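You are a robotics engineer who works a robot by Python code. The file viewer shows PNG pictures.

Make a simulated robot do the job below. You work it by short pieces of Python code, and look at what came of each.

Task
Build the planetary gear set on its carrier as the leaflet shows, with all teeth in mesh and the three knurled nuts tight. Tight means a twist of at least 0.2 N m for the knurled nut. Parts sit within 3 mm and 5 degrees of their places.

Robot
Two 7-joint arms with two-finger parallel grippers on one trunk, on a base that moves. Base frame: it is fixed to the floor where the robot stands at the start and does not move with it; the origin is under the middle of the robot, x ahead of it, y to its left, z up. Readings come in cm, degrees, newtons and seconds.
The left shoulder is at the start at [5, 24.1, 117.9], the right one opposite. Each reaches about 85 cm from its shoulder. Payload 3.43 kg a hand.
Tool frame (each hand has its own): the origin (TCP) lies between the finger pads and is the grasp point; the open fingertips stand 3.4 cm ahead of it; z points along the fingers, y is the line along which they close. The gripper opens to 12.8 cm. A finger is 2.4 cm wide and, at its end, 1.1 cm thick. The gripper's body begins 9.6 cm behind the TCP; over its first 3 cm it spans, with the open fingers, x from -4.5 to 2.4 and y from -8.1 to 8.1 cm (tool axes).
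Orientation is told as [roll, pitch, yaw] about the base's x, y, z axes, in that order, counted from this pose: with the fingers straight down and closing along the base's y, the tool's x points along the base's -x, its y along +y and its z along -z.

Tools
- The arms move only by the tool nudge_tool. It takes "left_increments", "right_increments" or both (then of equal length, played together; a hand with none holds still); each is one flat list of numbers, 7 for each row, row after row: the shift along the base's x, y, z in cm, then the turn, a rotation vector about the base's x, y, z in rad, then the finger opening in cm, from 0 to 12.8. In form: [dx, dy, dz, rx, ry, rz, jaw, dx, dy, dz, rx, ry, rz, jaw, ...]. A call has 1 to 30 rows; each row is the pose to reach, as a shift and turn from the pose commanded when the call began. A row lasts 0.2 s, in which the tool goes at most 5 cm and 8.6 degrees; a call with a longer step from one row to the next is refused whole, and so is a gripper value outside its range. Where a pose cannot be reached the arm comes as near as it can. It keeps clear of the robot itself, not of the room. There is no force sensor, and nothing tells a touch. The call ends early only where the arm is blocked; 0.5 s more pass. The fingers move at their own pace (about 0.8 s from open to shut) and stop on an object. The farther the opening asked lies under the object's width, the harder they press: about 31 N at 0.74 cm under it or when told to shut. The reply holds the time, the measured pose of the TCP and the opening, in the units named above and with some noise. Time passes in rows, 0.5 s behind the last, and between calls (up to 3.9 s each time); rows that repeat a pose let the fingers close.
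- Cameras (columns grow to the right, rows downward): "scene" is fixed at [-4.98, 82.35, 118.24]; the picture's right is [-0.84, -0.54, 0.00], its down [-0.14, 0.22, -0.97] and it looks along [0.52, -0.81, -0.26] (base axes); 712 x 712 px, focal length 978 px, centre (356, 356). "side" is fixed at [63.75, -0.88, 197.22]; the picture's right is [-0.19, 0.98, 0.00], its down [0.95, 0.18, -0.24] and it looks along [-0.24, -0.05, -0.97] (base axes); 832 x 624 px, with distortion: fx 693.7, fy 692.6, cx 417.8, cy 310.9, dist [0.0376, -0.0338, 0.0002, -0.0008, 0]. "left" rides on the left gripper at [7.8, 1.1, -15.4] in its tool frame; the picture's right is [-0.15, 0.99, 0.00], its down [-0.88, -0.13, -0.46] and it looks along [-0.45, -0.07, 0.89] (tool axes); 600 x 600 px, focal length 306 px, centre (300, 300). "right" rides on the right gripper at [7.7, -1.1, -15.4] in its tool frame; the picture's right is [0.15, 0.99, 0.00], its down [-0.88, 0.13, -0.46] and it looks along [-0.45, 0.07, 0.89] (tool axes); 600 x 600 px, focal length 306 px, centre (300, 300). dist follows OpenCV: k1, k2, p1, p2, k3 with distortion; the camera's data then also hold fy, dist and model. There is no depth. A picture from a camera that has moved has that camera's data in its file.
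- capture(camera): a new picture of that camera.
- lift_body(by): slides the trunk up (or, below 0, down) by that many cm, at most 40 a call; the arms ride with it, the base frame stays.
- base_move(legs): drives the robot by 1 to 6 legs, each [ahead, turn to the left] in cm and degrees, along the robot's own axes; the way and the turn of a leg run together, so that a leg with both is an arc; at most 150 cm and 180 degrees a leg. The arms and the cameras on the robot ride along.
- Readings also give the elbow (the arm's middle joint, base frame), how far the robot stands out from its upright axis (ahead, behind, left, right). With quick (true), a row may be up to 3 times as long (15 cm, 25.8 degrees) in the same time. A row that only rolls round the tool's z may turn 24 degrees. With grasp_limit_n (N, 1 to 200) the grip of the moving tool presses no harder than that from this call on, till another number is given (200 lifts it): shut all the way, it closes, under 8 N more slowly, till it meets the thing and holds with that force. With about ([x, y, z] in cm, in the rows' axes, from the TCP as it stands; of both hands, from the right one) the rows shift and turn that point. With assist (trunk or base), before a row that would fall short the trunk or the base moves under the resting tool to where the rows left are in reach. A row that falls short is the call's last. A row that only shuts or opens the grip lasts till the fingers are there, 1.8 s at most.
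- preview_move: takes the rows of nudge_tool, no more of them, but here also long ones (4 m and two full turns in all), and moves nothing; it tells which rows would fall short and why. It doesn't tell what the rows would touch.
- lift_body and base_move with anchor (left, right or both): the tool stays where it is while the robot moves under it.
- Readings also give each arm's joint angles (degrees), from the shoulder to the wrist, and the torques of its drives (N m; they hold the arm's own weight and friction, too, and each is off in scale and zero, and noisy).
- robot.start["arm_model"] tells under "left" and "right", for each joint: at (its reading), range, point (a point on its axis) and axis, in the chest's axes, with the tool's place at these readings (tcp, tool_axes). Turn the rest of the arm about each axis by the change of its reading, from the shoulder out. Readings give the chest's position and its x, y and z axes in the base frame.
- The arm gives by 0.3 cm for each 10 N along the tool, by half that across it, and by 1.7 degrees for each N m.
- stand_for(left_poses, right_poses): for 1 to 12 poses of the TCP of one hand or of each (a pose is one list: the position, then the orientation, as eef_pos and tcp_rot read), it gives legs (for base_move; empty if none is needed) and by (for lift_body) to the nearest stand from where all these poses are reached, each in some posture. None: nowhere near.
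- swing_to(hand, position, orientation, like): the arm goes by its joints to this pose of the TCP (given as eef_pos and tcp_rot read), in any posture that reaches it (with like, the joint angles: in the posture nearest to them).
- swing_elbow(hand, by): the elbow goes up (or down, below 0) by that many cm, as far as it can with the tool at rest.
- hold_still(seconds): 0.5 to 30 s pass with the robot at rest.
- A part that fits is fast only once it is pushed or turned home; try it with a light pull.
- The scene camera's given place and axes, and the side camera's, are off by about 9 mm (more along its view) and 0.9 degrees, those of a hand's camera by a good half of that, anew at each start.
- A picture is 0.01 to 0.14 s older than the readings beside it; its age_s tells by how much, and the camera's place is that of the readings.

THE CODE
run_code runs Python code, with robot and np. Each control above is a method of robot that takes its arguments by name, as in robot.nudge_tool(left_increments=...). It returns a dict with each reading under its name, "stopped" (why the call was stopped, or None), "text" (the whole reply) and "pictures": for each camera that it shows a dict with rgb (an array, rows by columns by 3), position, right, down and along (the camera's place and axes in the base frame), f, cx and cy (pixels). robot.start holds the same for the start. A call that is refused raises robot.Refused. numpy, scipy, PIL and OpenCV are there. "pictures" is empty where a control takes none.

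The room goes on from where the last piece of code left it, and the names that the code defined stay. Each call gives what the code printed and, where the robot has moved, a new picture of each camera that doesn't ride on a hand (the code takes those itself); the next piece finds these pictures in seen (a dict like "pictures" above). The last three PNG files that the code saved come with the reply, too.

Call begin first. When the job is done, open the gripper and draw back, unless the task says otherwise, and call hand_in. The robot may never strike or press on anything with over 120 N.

Request:
begin()

```text
The code runs in /workdir/runs/start0.
t: 0.0
left_eef_pos: [37.19, -1.11, 113.87]
left_tcp_rot: [0.1, -0.2, 0.0]
left_gripper_width: 12.8
left_joint angles: [123.6, 11.0, -92.7, 91.6, 123.1, -92.9, 80.6]
left_joint torques: [17.26, 1.81, 4.97, -2.13, -0.13, 0.0, -0.01]
left_elbow: [30.76, 28.2, 134.95]
right_eef_pos: [36.42, -38.98, 117.81]
right_tcp_rot: [0.1, 0.0, 0.0]
right_gripper_width: 12.82
right_joint angles: [-9.4, 120.6, 31.8, 101.0, -55.6, 101.9, -154.0]
right_joint torques: [6.81, 10.96, 4.14, -2.63, 0.04, 0.0, -0.03]
right_elbow: [9.47, -50.13, 134.45]
trunk travel left (down, up): [-35.0, 5.1]
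robot x, y, heading: [0.08, 0.02, -0.0]
stands out: [41.7, 28.0, 33.4, 57.4]
chest position: [-0.07, 0.08, 117.94]
chest axes: [[1.0, 0.0, 0.0], [0.0, 1.0, 0.0], [0.0, 0.0, 1.0]]
at 0 s; pictures: scene, side
```

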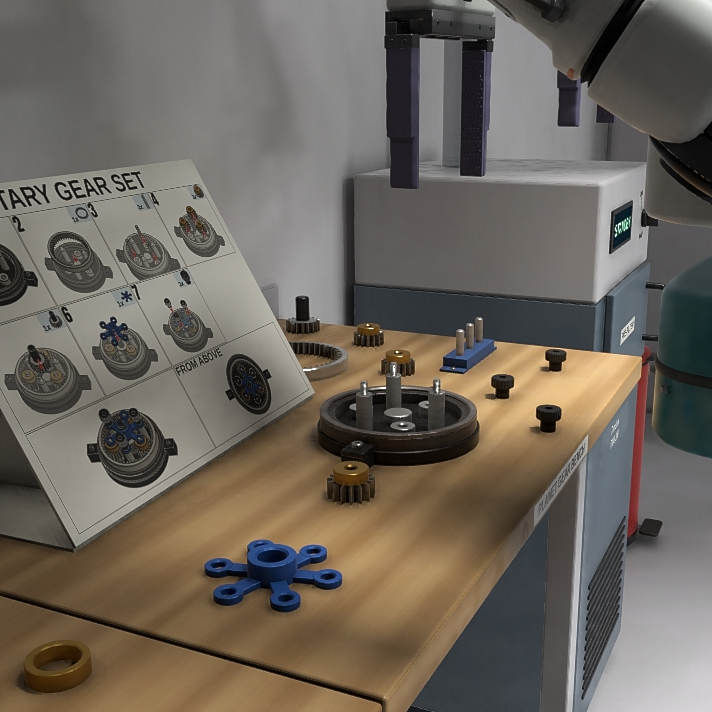

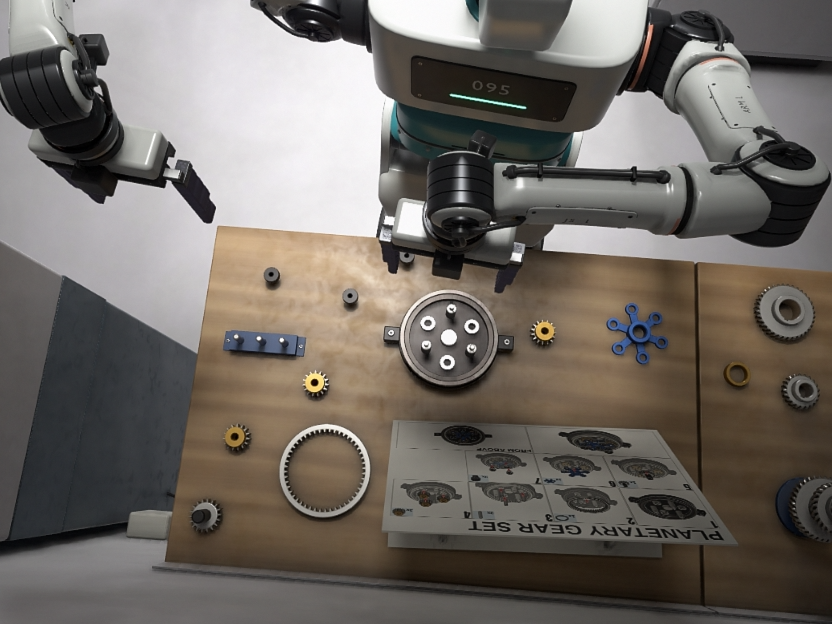

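```python
from PIL import Image
import cv2, json, time
print(robot.start.keys())
print(robot.start['arm_model'])
for k,v in robot.start['pictures'].items():
    print(k,{a:b for a,b in v.items() if a!='rgb'})
def save(a,n,s=1):
    im=Image.fromarray(np.asarray(a).astype(np.uint8))
    if s!=1: im=im.resize((int(im.width*s),int(im.height*s)),Image.LANCZOS)
    im.save(n)
r=robot.capture(camera='left'); print(r.keys()); L=r['pictures']['left']; print({a:b for a,b in L.items() if a!='rgb'})
r=robot.capture(camera='right'); R=r['pictures']['right']
save(L['rgb'],'l.png',1.5);save(R['rgb'],'r.png',1.5)
save(robot.start['pictures']['scene']['rgb'][150:560,0:330],'s.png',3)
```

```text
dict_keys(['stopped', 'text', 't', 'left_eef_pos', 'left_tcp_rot', 'left_gripper_width', 'left_joint angles', 'left_joint torques', 'left_elbow', 'right_eef_pos', 'right_tcp_rot', 'right_gripper_width', 'right_joint angles', 'right_joint torques', 'right_elbow', 'trunk travel left (down, up)', 'robot x, y, heading', 'stands out', 'chest position', 'chest axes', 'pictures', 'arm_model'])
{'left': {'at': [123.62, 11.03, -92.74, 91.57, 123.06, -92.94, 80.61], 'range': [[-66.0, 170.0], [-23.0, 147.0], [-147.0, 147.0], [2.0, 144.0], [-164.0, 164.0], [-115.0, 115.0], [-172.0, 172.0]], 'point': [[5.0, 17.68, 0.0], [5.0, 24.12, 0.0], [12.6, 25.89, 5.05], [30.71, 28.09, 16.98], [33.92, 18.95, 18.56], [37.25, -1.15, 19.6], [37.25, -1.14, 14.1]], 'axis': [[0.0, -1.0, 0.0], [-0.5536, 0.0, 0.8328], [-0.8174, -0.1913, -0.5434], [0.5454, 0.0469, -0.8369], [-0.163, 0.9853, -0.0511], [-0.9866, -0.1633, -0.0002], [-0.0002, -0.0003, 1.0]], 'slides': [False, False, False, False, False, False, False], 'tcp': [37.25, -1.14, -4.0], 'tool_axes': [[-1.0, -0.0001, -0.0002], [-0.0001, 1.0, 0.0003], [0.0002, 0.0003, -1.0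]]}, 'right': {'at': [-9.44, 120.65, 31.85, 100.99, -55.56, 101.93, -154.04], 'range': [[-66.0, 170.0], [-23.0, 147.0], [-147.0, 147.0], [2.0, 144.0], [-164.0, 164.0], [-115.0, 115.0], [-172.0, 172.0]], 'point': [[5.0, -17.67, 0.0], [5.0, -24.11, 0.0], [5.78, -32.12, 4.68], [9.42, -50.25, 16.21], [18.37, -47.72, 19.3], [36.32, -38.99, 23.52], [36.32, -38.99, 18.02]], 'axis': [[0.0, -1.0, 0.0], [-0.9865, 0.0, 0.164], [0.0836, -0.8603, 0.5028], [-0.4007, 0.433, 0.8075], [0.8797, 0.4281, 0.207], [-0.4377, 0.8991, 0.001], [-0.0003, 0.001, -1.0]], 'slides': [False, False, False, False, False, False, False], 'tcp': [36.31, -38.97, -0.08], 'tool_axes': [[-1.0, 0.0, 0.0003], [0.0, 1.0, 0.001], [-0.0003, 0.001, -1.0]]}}
scene {'position': array([ -4.98,  82.35, 118.24]), 'right': array([-0.8425, -0.5386,  0.    ]), 'down': array([-0.1403,  0.2195, -0.9655]), 'along': array([ 0.52  , -0.8134, -0.2606]), 'f': 978.1, 'cx': 356.0, 'cy': 356.0, 'age_s': 0.099}
right {'position': array([ 28.63, -40.11, 133.22]), 'right': array([-0.1461,  0.9892,  0.0018]), 'down': array([0.8811, 0.1293, 0.455 ]), 'along': array([ 0.4499,  0.068 , -0.8905]), 'f': 305.9, 'cx': 300.0, 'cy': 300.0, 'age_s': 0.024}
left {'position': array([2.9500e+01, 7.0000e-02, 1.2931e+02]), 'right': array([1.460e-01, 9.892e-01, 2.000e-04]), 'down': array([ 0.8804, -0.13  ,  0.4562]), 'along': array([ 0.4513, -0.0664, -0.89  ]), 'f': 305.9, 'cx': 300.0, 'cy': 300.0, 'age_s': 0.015}
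side {'position': array([ 63.75,  -0.88, 197.22]), 'right': array([-0.1856,  0.9826,  0.    ]), 'down': array([ 0.9528,  0.18  , -0.2445]), 'along': array([-0.2402, -0.0454, -0.9697]), 'f': 693.7, 'cx': 417.8, 'cy': 310.9, 'fy': 692.6, 'dist': array([ 0.0376, -0.0338,  0.0002, -0.0008,  0.    ]), 'model': 'radial', 'age_s': 0.109}
dict_keys(['stopped', 'text', 'taken', 'pictures'])
{'position': array([2.9500e+01, 7.0000e-02, 1.2931e+02]), 'right': array([1.460e-01, 9.892e-01, 2.000e-04]), 'down': array([ 0.8804, -0.13  ,  0.4562]), 'along': array([ 0.4513, -0.0664, -0.89  ]), 'f': 305.9, 'cx': 300.0, 'cy': 300.0, 'age_s': 0.015}
at 0 s; pictures: l.png, r.png, s.png
```

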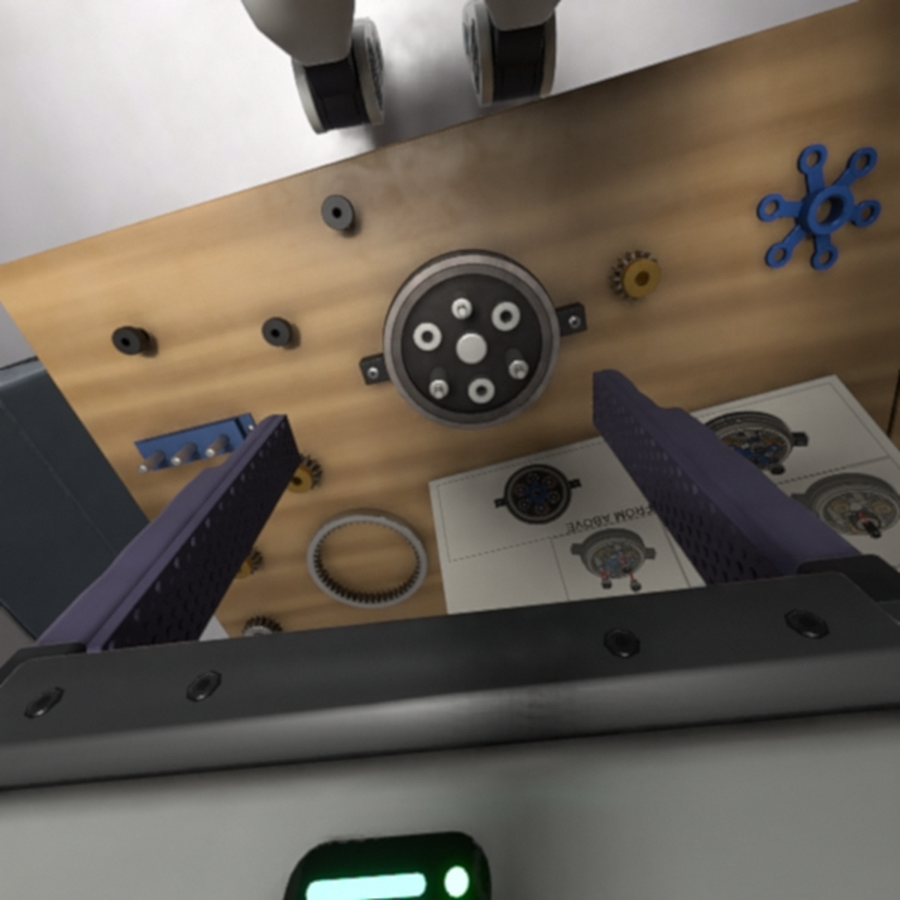

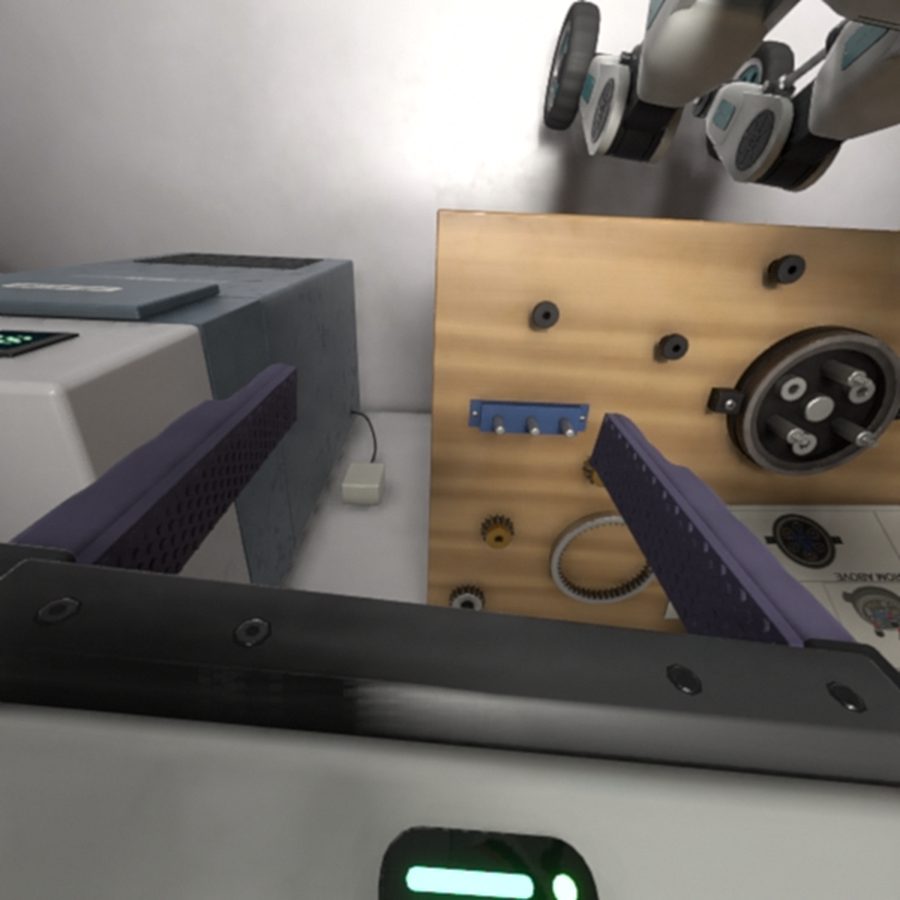

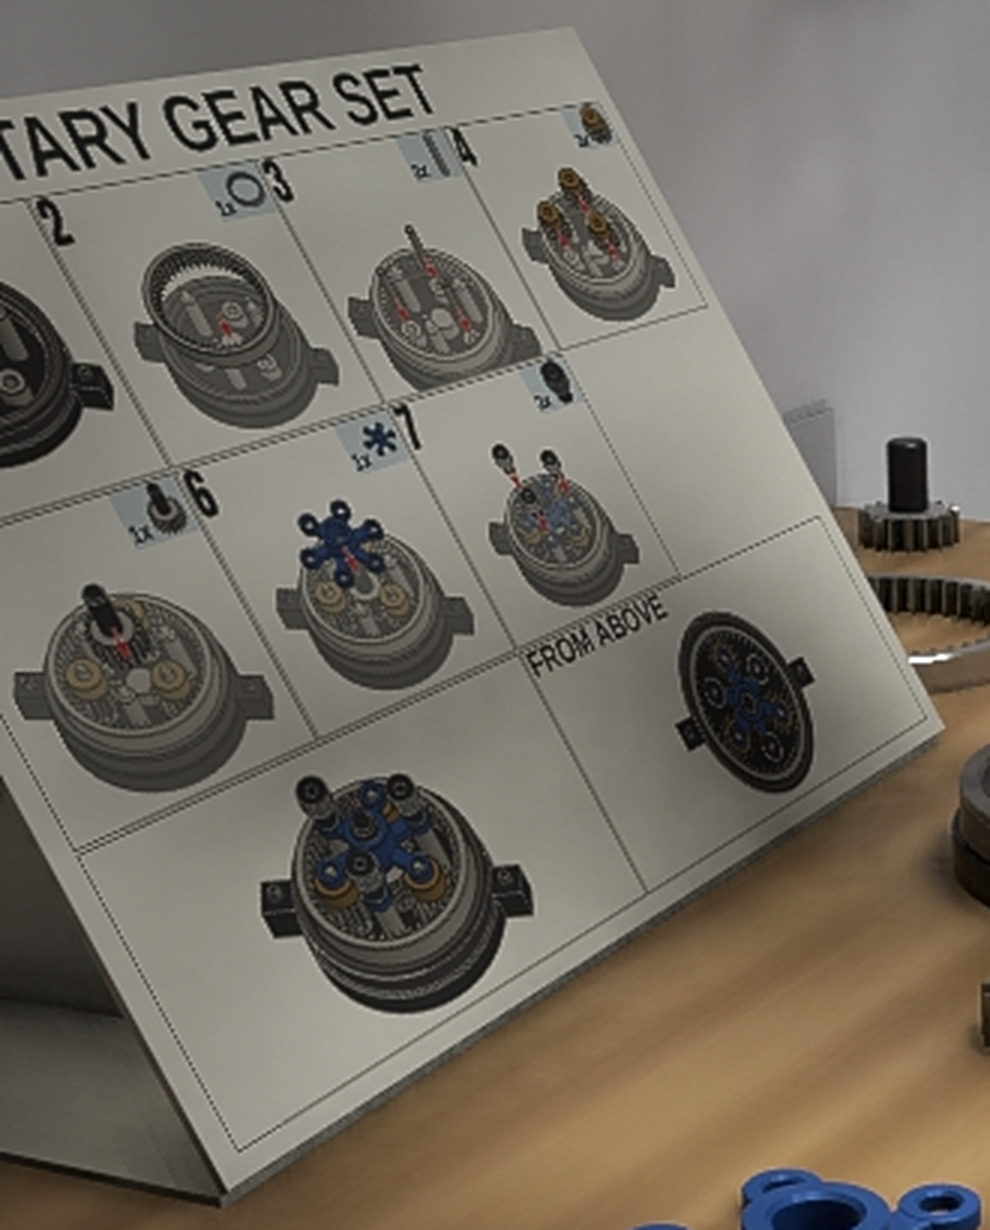

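```python
from scipy.spatial.transform import Rotation as Rot
from scipy.optimize import least_squares
np.set_printoptions(precision=3,suppress=True,linewidth=160)
R0=np.diag([-1.,1,-1])
def rpy2R(r): return Rot.from_euler('xyz',r,degrees=True).as_matrix()@R0
def R2rpy(R): return Rot.from_matrix(R@R0.T).as_euler('xyz',degrees=True)
def camR(c): return np.array([c['right'],c['down'],c['along']],float)
def proj(c,P):
    P=np.asarray(P,float); q=(P-c['position'])@camR(c).T
    x=q[...,0]/q[...,2]; y=q[...,1]/q[...,2]
    if 'dist' in c:
        k1,k2,p1,p2,k3=c['dist']; r2=x*x+y*y; d=1+k1*r2+k2*r2**2+k3*r2**3
        x,y=x*d+2*p1*x*y+p2*(r2+2*x*x), y*d+p1*(r2+2*y*y)+2*p2*x*y
    return np.stack([c['f']*x+c['cx'],c.get('fy',c['f'])*y+c['cy']],-1)
def ray(c,uv):
    uv=np.asarray(uv,float)
    if 'dist' in c:
        K=np.array([[c['f'],0,c['cx']],[0,c['fy'],c['cy']],[0,0,1]])
        xy=cv2.undistortPoints(uv.reshape(-1,1,2),K,np.array(c['dist'])).reshape(uv.shape)
    else: xy=(uv-[c['cx'],c['cy']])/c['f']
    d=np.concatenate([xy,np.ones(xy.shape[:-1]+(1,))],-1)@camR(c)
    return d/np.linalg.norm(d,axis=-1,keepdims=True)
def onz(c,uv,z):
    d=ray(c,uv); t=(z-c['position'][2])/d[...,2]
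    return c['position']+d*t[...,None]
def tri(obs):
    A=np.zeros((3,3));b=np.zeros(3)
    for c,uv in obs:
        d=ray(c,uv);M=np.eye(3)-np.outer(d,d);A+=M;b+=M@c['position']
    P=np.linalg.solve(A,b)
    return P,[np.round(proj(c,P)-uv,1) for c,uv in obs]
S0=robot.start['pictures']['side'];C0=robot.start['pictures']['scene']
print('centre',tri([(S0,(448.5,338)),(C0,(398,412)),(L,(471/1.5,348/1.5)),(R,(819/1.5,408/1.5))]))
print('nut1',tri([(S0,(271.5,274)),(C0,(555,352)),(L,(128/1.5,341/1.5)),(R,(545/1.5,315/1.5))]))
print('nut2',tri([(S0,(350,296)),(C0,(503,378)),(L,(276/1.5,331/1.5)),(R,(674/1.5,347/1.5))]))
print('corner',tri([(S0,(218,226)),(C0,(641,355)),(R,(440/1.5,210/1.5))]))
save(S0['rgb'][220:600,150:560],'a.png',3)
save(C0['rgb'][280:540,270:600],'b.png',3.5)
```

```text
centre (array([40.822,  0.655, 87.702]), [array([5.1, 5.2]), array([11.9, -5. ]), array([2.2, 2. ]), array([-4.9, -1.5])])
nut1 (array([ 35.827, -29.984,  87.773]), [array([3.7, 6. ]), array([13. , -3.8]), array([3.9, 3.4]), array([-2.1,  0.2])])
nut2 (array([ 36.928, -16.554,  87.565]), [array([4.1, 5.3]), array([12.4, -4. ]), array([3. , 3.3]), array([-3. , -0.6])])
corner (array([ 28.716, -41.306,  85.817]), [array([4.2, 6.1]), array([10.3, -3.4]), array([-2.6,  3. ])])
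at 0 s; pictures: a.png, b.png
```

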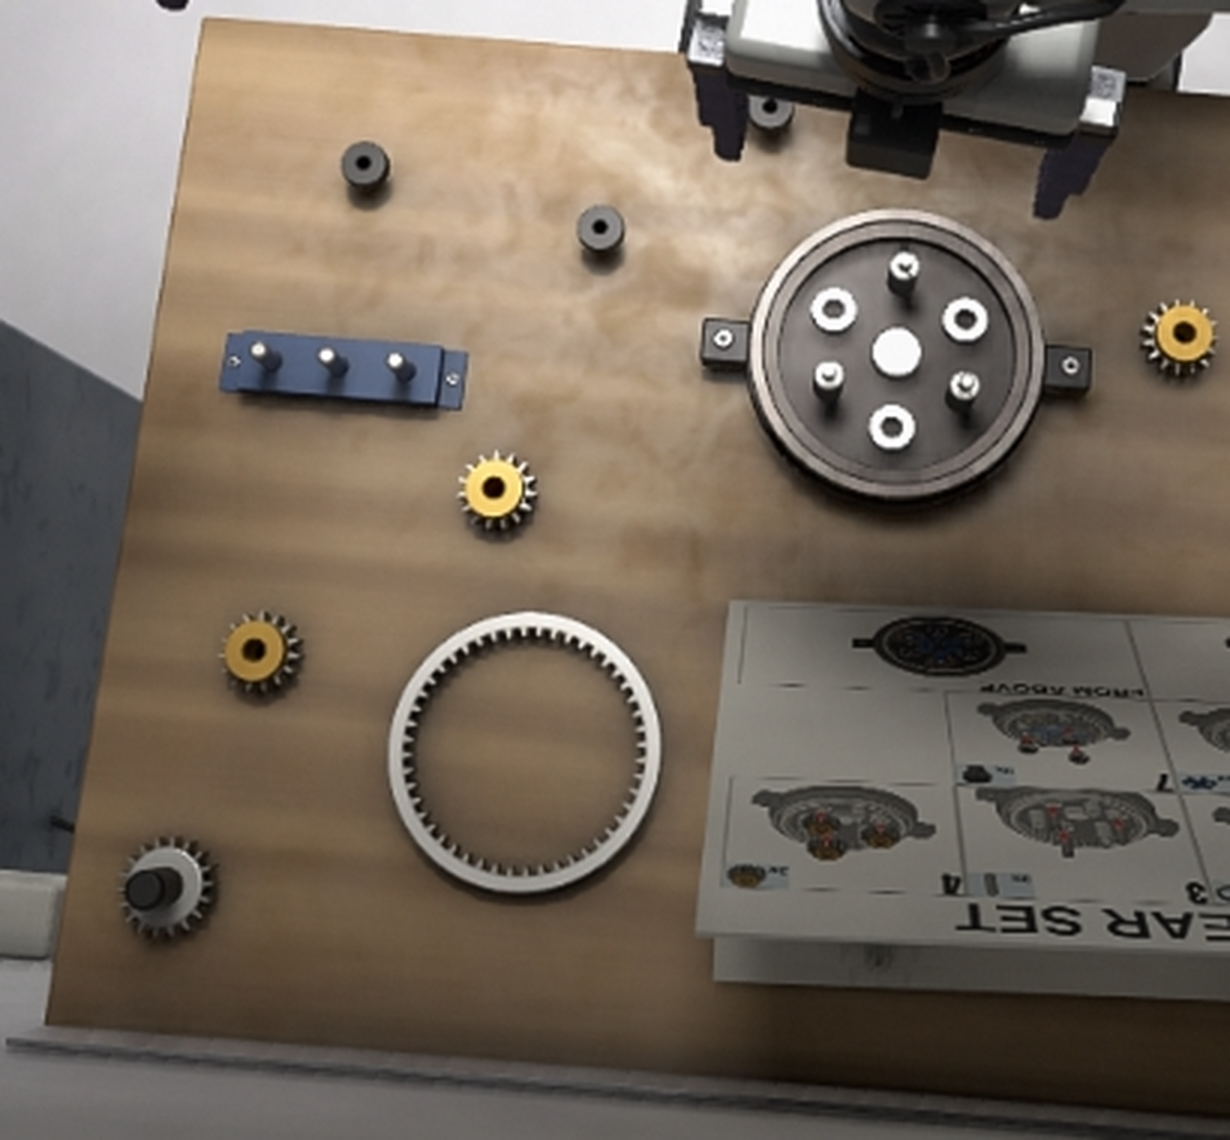

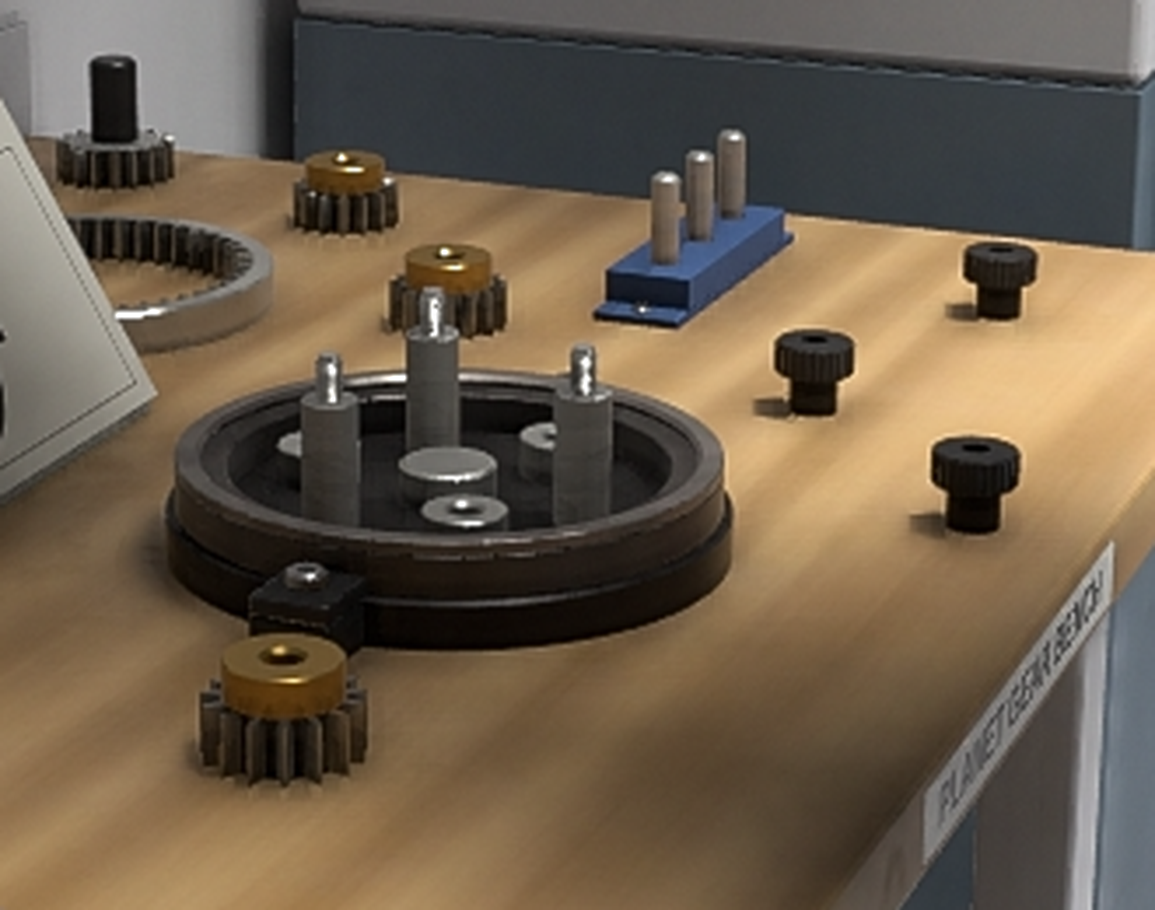

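```python
rs=[robot.hold_still(seconds=0.5) for i in range(12)]
for k in ['left_eef_pos','left_tcp_rot','right_eef_pos','right_tcp_rot','left_gripper_width','left_joint angles','left_joint torques','right_joint torques','chest position','robot x, y, heading','left_elbow']:
    a=np.array([r[k] for r in rs]); print(k,a.mean(0),a.std(0))
print(rs[-1]['text']); print(rs[-1]['left_eef_pos'],rs[-1]['left_tcp_rot'])
for n,uv,z in [('ring',(325,470),87),('sun',(206,515),87),('p1',(315,383),88),('p2',(235,437),88),('p3',(544,331),88),('spider',(637,333),87),('pin',(260,339),90),('leaf bl',(393,420),85.5),('leaf br',(657,430),85.5),('wall',(400,580),85.5)]:
    print(n,onz(S0,np.array(uv)+[4.5,5.5],z))
print('leaf top',tri([(S0,(382+4.5,531+5.5)),(C0,(191+12,160-4))]))
```

```text
left_eef_pos [ 37.19  -1.11 113.87] [0. 0. 0.]
left_tcp_rot [ 0.1 -0.2  0. ] [0. 0. 0.]
right_eef_pos [ 36.43  -38.98  117.812] [0.    0.    0.004]
right_tcp_rot [0.1 0.  0. ] [0. 0. 0.]
left_gripper_width 12.800000000000002 1.7763568394002505e-15
left_joint angles [123.6  11.  -92.7  91.6 123.1 -92.9  80.6] [0. 0. 0. 0. 0. 0. 0.]
left_joint torques [17.238  1.978  4.999 -2.202 -0.126  0.007  0.003] [0.049 0.091 0.035 0.057 0.005 0.009 0.007]
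right_joint torques [ 6.866 11.448  4.203 -2.765  0.019  0.009 -0.069] [0.132 0.119 0.144 0.137 0.015 0.028 0.015]
chest position [ -0.07    0.08  117.946] [0.    0.    0.005]
robot x, y, heading [0.08 0.02 0.  ] [0. 0. 0.]
left_elbow [ 30.703  28.153 135.042] [0.041 0.111 0.025]
t: 6.1
left_eef_pos: [37.19, -1.11, 113.87]
left_tcp_rot: [0.1, -0.2, 0.0]
left_gripper_width: 12.8
left_joint angles: [123.6, 11.0, -92.7, 91.6, 123.1, -92.9, 80.6]
left_joint torques: [17.21, 1.92, 5.05, -2.23, -0.13, 0.01, 0.01]
left_elbow: [30.69, 28.12, 135.05]
right_eef_pos: [36.43, -38.98, 117.81]
right_tcp_rot: [0.1, 0.0, 0.0]
right_gripper_width: 12.82
right_joint angles: [-9.4, 120.6, 31.8, 101.0, -55.6, 101.9, -154.0]
right_joint torques: [7.02, 11.64, 4.1, -2.89, 0.02, 0.0, -0.07]
right_elbow: [9.47, -50.13, 134.45]
trunk travel left (down, up): [-35.0, 5.1]
robot x, y, heading: [0.08, 0.02, -0.0]
stands out: [41.7, 28.0, 33.4, 57.4]
chest position: [-0.07, 0.08, 117.95]
chest axes: [[1.0, 0.0, 0.0], [0.0, 1.0, 0.0], [0.0, 0.0, 1.0]]
[37.19, -1.11, 113.87] [0.1, -0.2, 0.0]
ring [ 64.729 -14.545  87.   ]
sun [ 74.465 -30.774  87.   ]
p1 [ 51.99  -18.875  88.   ]
p2 [ 62.418 -29.134  88.   ]
p3 [36.971 15.436 88.   ]
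spider [34.26  30.374 87.   ]
pin [ 47.018 -28.552  90.   ]
leaf bl [55.199 -5.785 85.5  ]
leaf br [48.921 35.563 85.5  ]
wall [78.325 -0.15  85.5  ]
leaf top (array([ 70.181,  -3.341, 111.248]), [array([0.5, 1. ]), array([1.2, 0.1])])
at 6 s; pictures: scene, side
```

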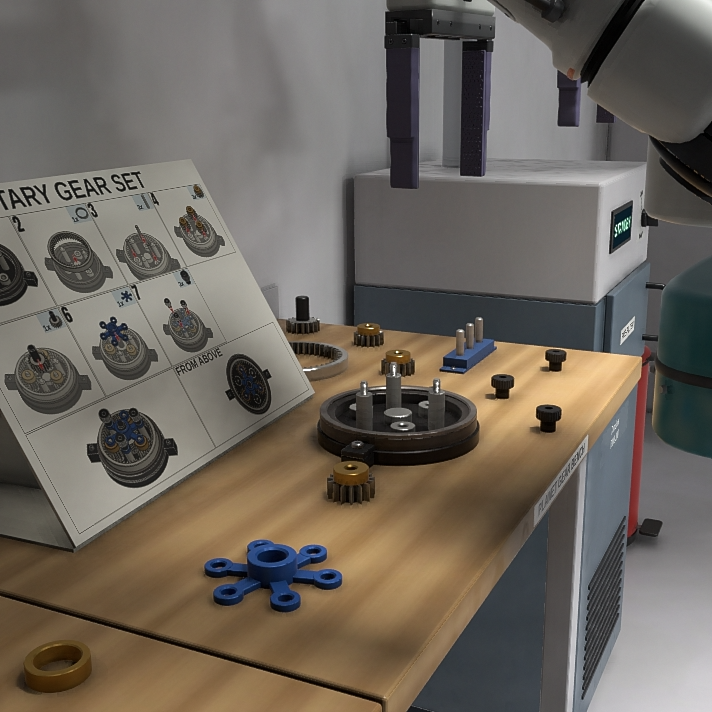

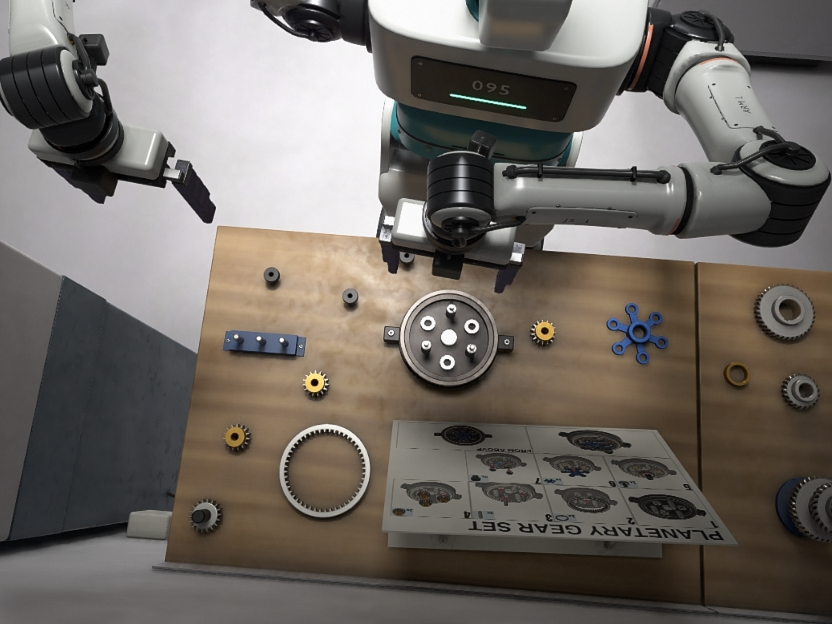

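```python
ST={'r':rs[-1]}
JAW={'left':12.8,'right':12.8}
CMD={h:[np.array(rs[-1][h+'_eef_pos']),rpy2R(rs[-1][h+'_tcp_rot'])] for h in JAW}
def meas(h,r=None):
    r=r or ST['r']; return np.array(r[h+'_eef_pos'],float),rpy2R(r[h+'_tcp_rot'])
def rv(R): return Rot.from_matrix(R).as_rotvec()
def Rv(v): return Rot.from_rotvec(v).as_matrix()
def Rz(d): return Rv([0,0,np.radians(d)])
def mkrows(dp,dr,jaw,v=3.0,w=6.0,nmin=1):
    n=max(nmin,int(np.ceil(np.linalg.norm(dp)/v-1e-9)),int(np.ceil(np.degrees(np.linalg.norm(dr))/w-1e-9)))
    return [list(np.r_[dp*(i+1)/n,dr*(i+1)/n,jaw]) for i in range(n)]
def send(h,rows,**kw):
    r=robot.nudge_tool(**{h+'_increments':[float(x) for row in rows for x in row]},**kw)
    ST['r']=r; JAW[h]=rows[-1][6]
    CMD[h]=[CMD[h][0]+np.array(rows[-1][:3]),Rv(rows[-1][3:6])@CMD[h][1]]
    if r['stopped']:
        print('STOPPED',r['stopped']); CMD[h]=list(meas(h))
    return r
def rel(h,dp=(0,0,0),dr=(0,0,0),jaw=None,v=3.0,w=6.0,hold=0,**kw):
    dp=np.array(dp,float);dr=np.array(dr,float); jaw=JAW[h] if jaw is None else jaw
    n=len(mkrows(dp,dr,jaw,v,w)); k=int(np.ceil((n+hold)/30))
    for i in range(k):
        rows=mkrows(dp/k,dr/k,jaw,v,w)
        if i==k-1: rows=(rows+[rows[-1]]*hold)[:30] if len(rows)<=30 else rows
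        r=send(h,rows,**kw)
        if r['stopped']: break
    return r
def go(h,p=None,rpy=None,jaw=None,v=3.0,w=6.0,fix=0,R=None,hold=0,**kw):
    p0,Rm=meas(h)
    p=p0 if p is None else np.array(p,float)
    if R is None: R=Rm if rpy is None else rpy2R(rpy)
    r=rel(h,p-p0,rv(R@Rm.T),jaw,v,w,hold=hold,**kw)
    for i in range(fix):
        if r['stopped']: break
        p0,Rm=meas(h)
        if np.linalg.norm(p-p0)<0.015 and np.degrees(np.linalg.norm(rv(R@Rm.T)))<0.12: break
        r=rel(h,p-p0,rv(R@Rm.T),jaw,v,w,hold=1)
    return r
def prev(h,p,rpy):
    p0,Rm=meas(h); rows=mkrows(np.array(p)-p0,rv(rpy2R(rpy)@Rm.T),JAW[h],5,8)[:30]
    return robot.preview_move(**{h+'_increments':[float(x) for row in rows for x in row]})['text']
def show(h):
    r=ST['r']; print(h,r[h+'_eef_pos'],r[h+'_tcp_rot'],'w',r[h+'_gripper_width'],'q',r[h+'_joint angles'],'elb',r[h+'_elbow'],'chest',r['chest position'])
SHOTS=[]
def cap(cam,n=1):
    ps=[robot.capture(camera=cam)['pictures'][cam] for i in range(n)]
    c=dict(ps[-1]); c['rgb']=np.mean([p['rgb'] for p in ps],0).astype(np.float32)
    if cam in JAW:
        c['tp'],c['tR']=meas(cam); c['jaw']=ST['r'][cam+'_gripper_width']
    c['cam']=cam; c['id']=len(SHOTS); SHOTS.append(c); return c
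print(prev('left',[48,11.5,109],[0,-45,8]))
go('left',[48,11.5,109],[0,-45,8]); show('left')
c=cap('left'); save(c['rgb'][::-1,::-1],'l.png',2)
```

```text
every row is in reach
left [48.24, 11.55, 109.13] [-0.1, -44.8, 7.8] w 12.8 q [128.0, 29.3, -111.5, 125.2, 71.4, -78.9, 105.1] elb [27.54, 37.75, 134.31] chest [-0.06, 0.1, 117.98]
at 8 s; pictures: scene, side, l.png
```

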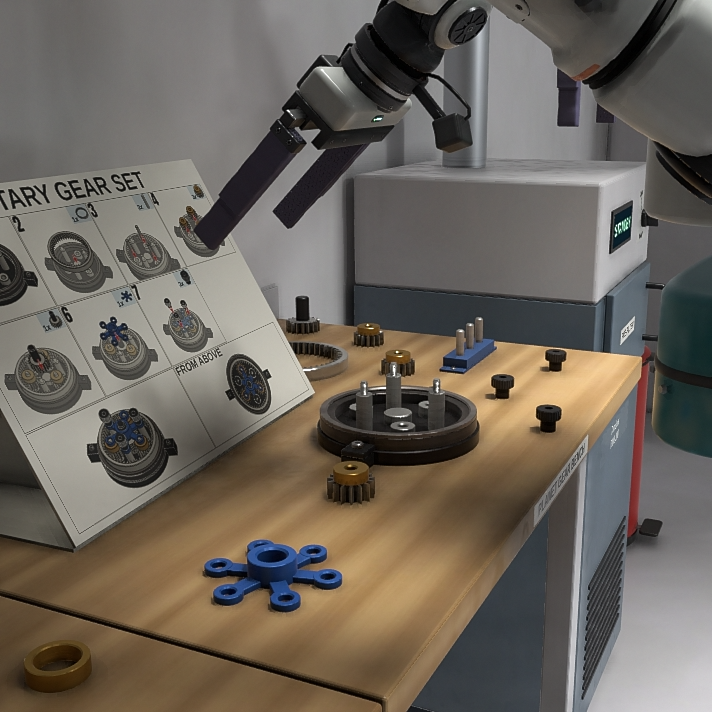

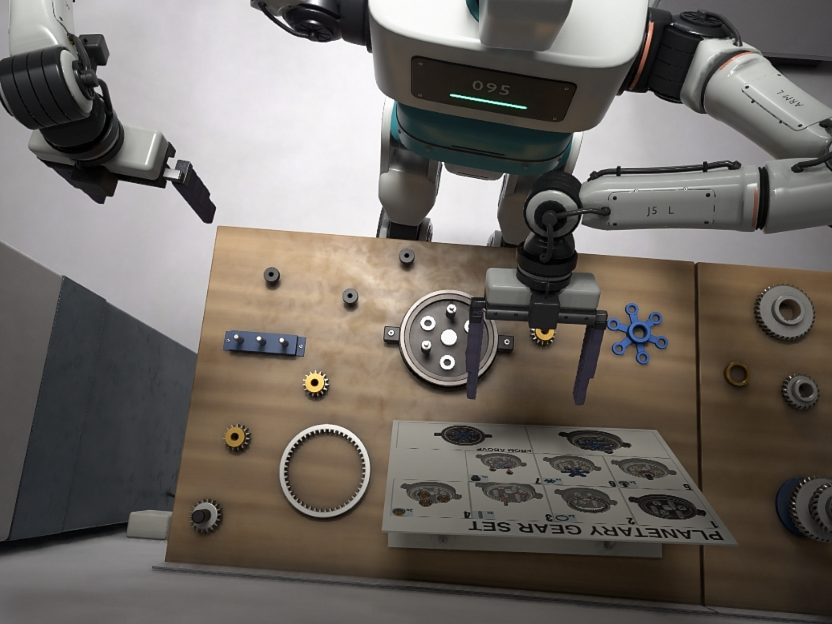

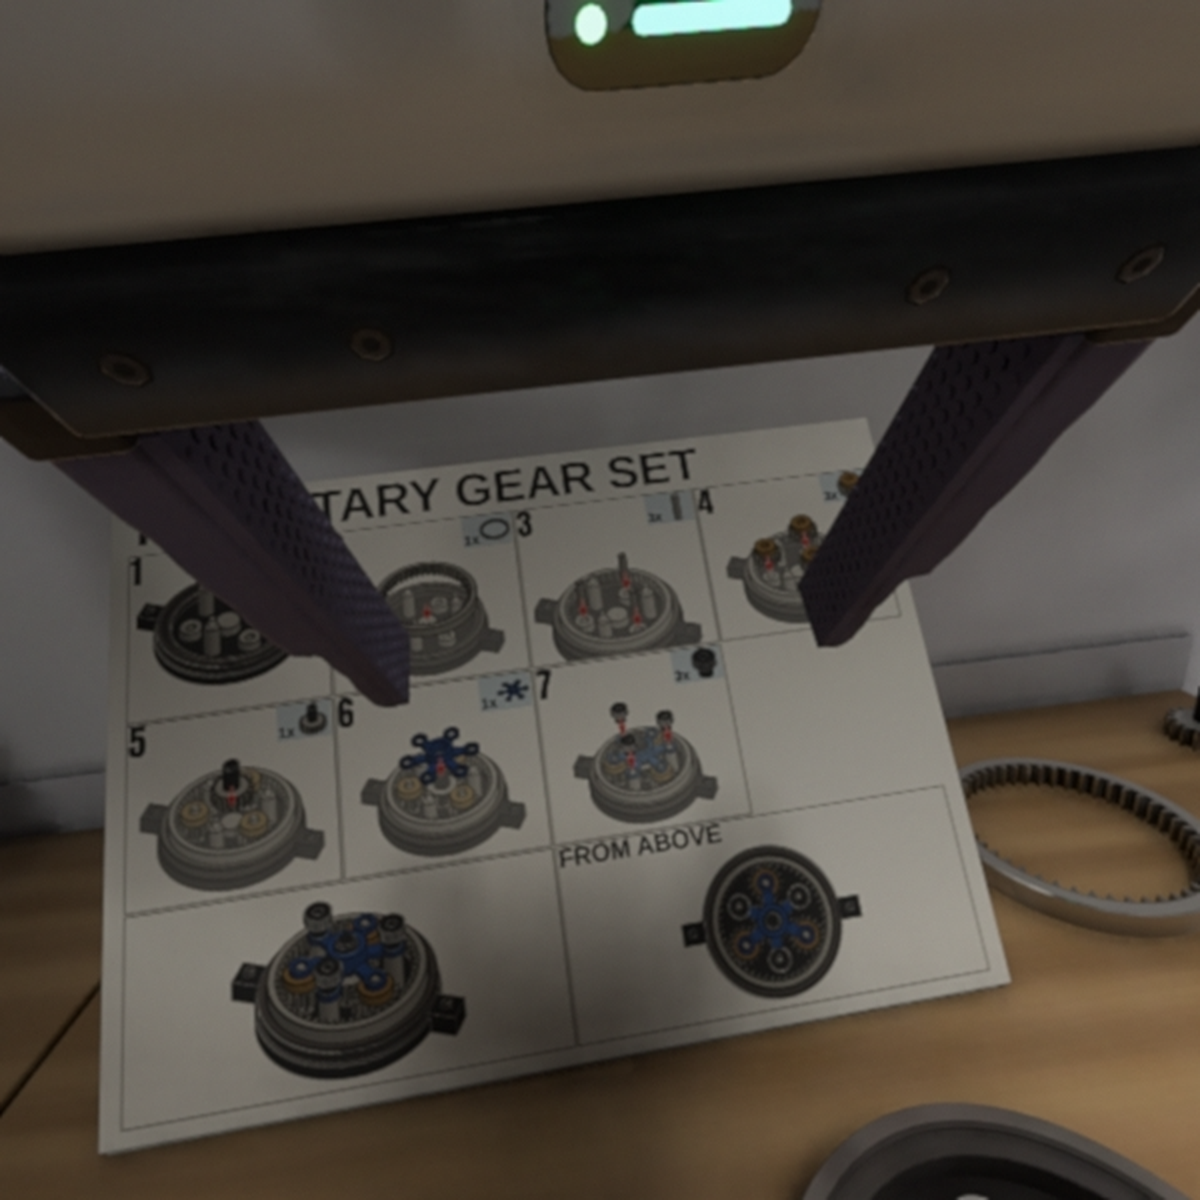

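```python
def wait(s=0.5):
    ST['r']=robot.hold_still(seconds=s); return ST['r']
wait(1); show('left'); print(CMD['left'][0],R2rpy(CMD['left'][1]))
go('left',[48,14,98],[0,-35,8]); show('left'); wait(); show('left'); wait(); show('left')
c=cap('left',3); save(np.clip(c['rgb'][::-1,::-1][200:500,50:550]*1.6,0,255),'l.png',3)
go('left',[44,10,104],[0,-15,8]);
go('left',[42,0,100],[0,0,0],fix=2); show('left')
c=cap('left',2); save(c['rgb'][:420],'l2.png',2)
```

```text
left [48.22, 11.51, 109.15] [0.1, -44.8, 7.8] w 12.8 q [128.0, 29.2, -111.5, 125.1, 71.6, -79.0, 105.1] elb [27.32, 37.45, 134.61] chest [-0.07, 0.08, 117.98]
[ 48.   11.5 109. ] [  0. -45.   8.]
left [48.1, 14.08, 97.53] [-0.1, -35.3, 8.2] w 12.8 q [116.2, 32.4, -120.1, 124.4, 63.1, -71.4, 106.4] elb [29.76, 39.33, 129.02] chest [-0.07, 0.07, 117.95]
left [48.07, 14.07, 97.58] [-0.1, -35.3, 8.2] w 12.8 q [116.3, 32.4, -120.0, 124.5, 63.2, -71.4, 106.3] elb [29.79, 39.23, 129.1] chest [-0.07, 0.08, 117.95]
left [48.08, 13.98, 97.86] [-0.1, -35.3, 8.2] w 12.8 q [116.3, 32.4, -120.0, 124.5, 63.2, -71.4, 106.3] elb [29.79, 39.23, 129.1] chest [-0.07, 0.08, 117.95]
left [42.03, -0.13, 99.83] [-0.3, 0.2, 0.0] w 12.8 q [110.8, 11.7, -104.3, 94.0, 110.2, -79.1, 77.7] elb [34.14, 28.7, 128.35] chest [-0.06, -0.11, 117.87]
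at 15 s; pictures: scene, side, l.png, l2.png
```

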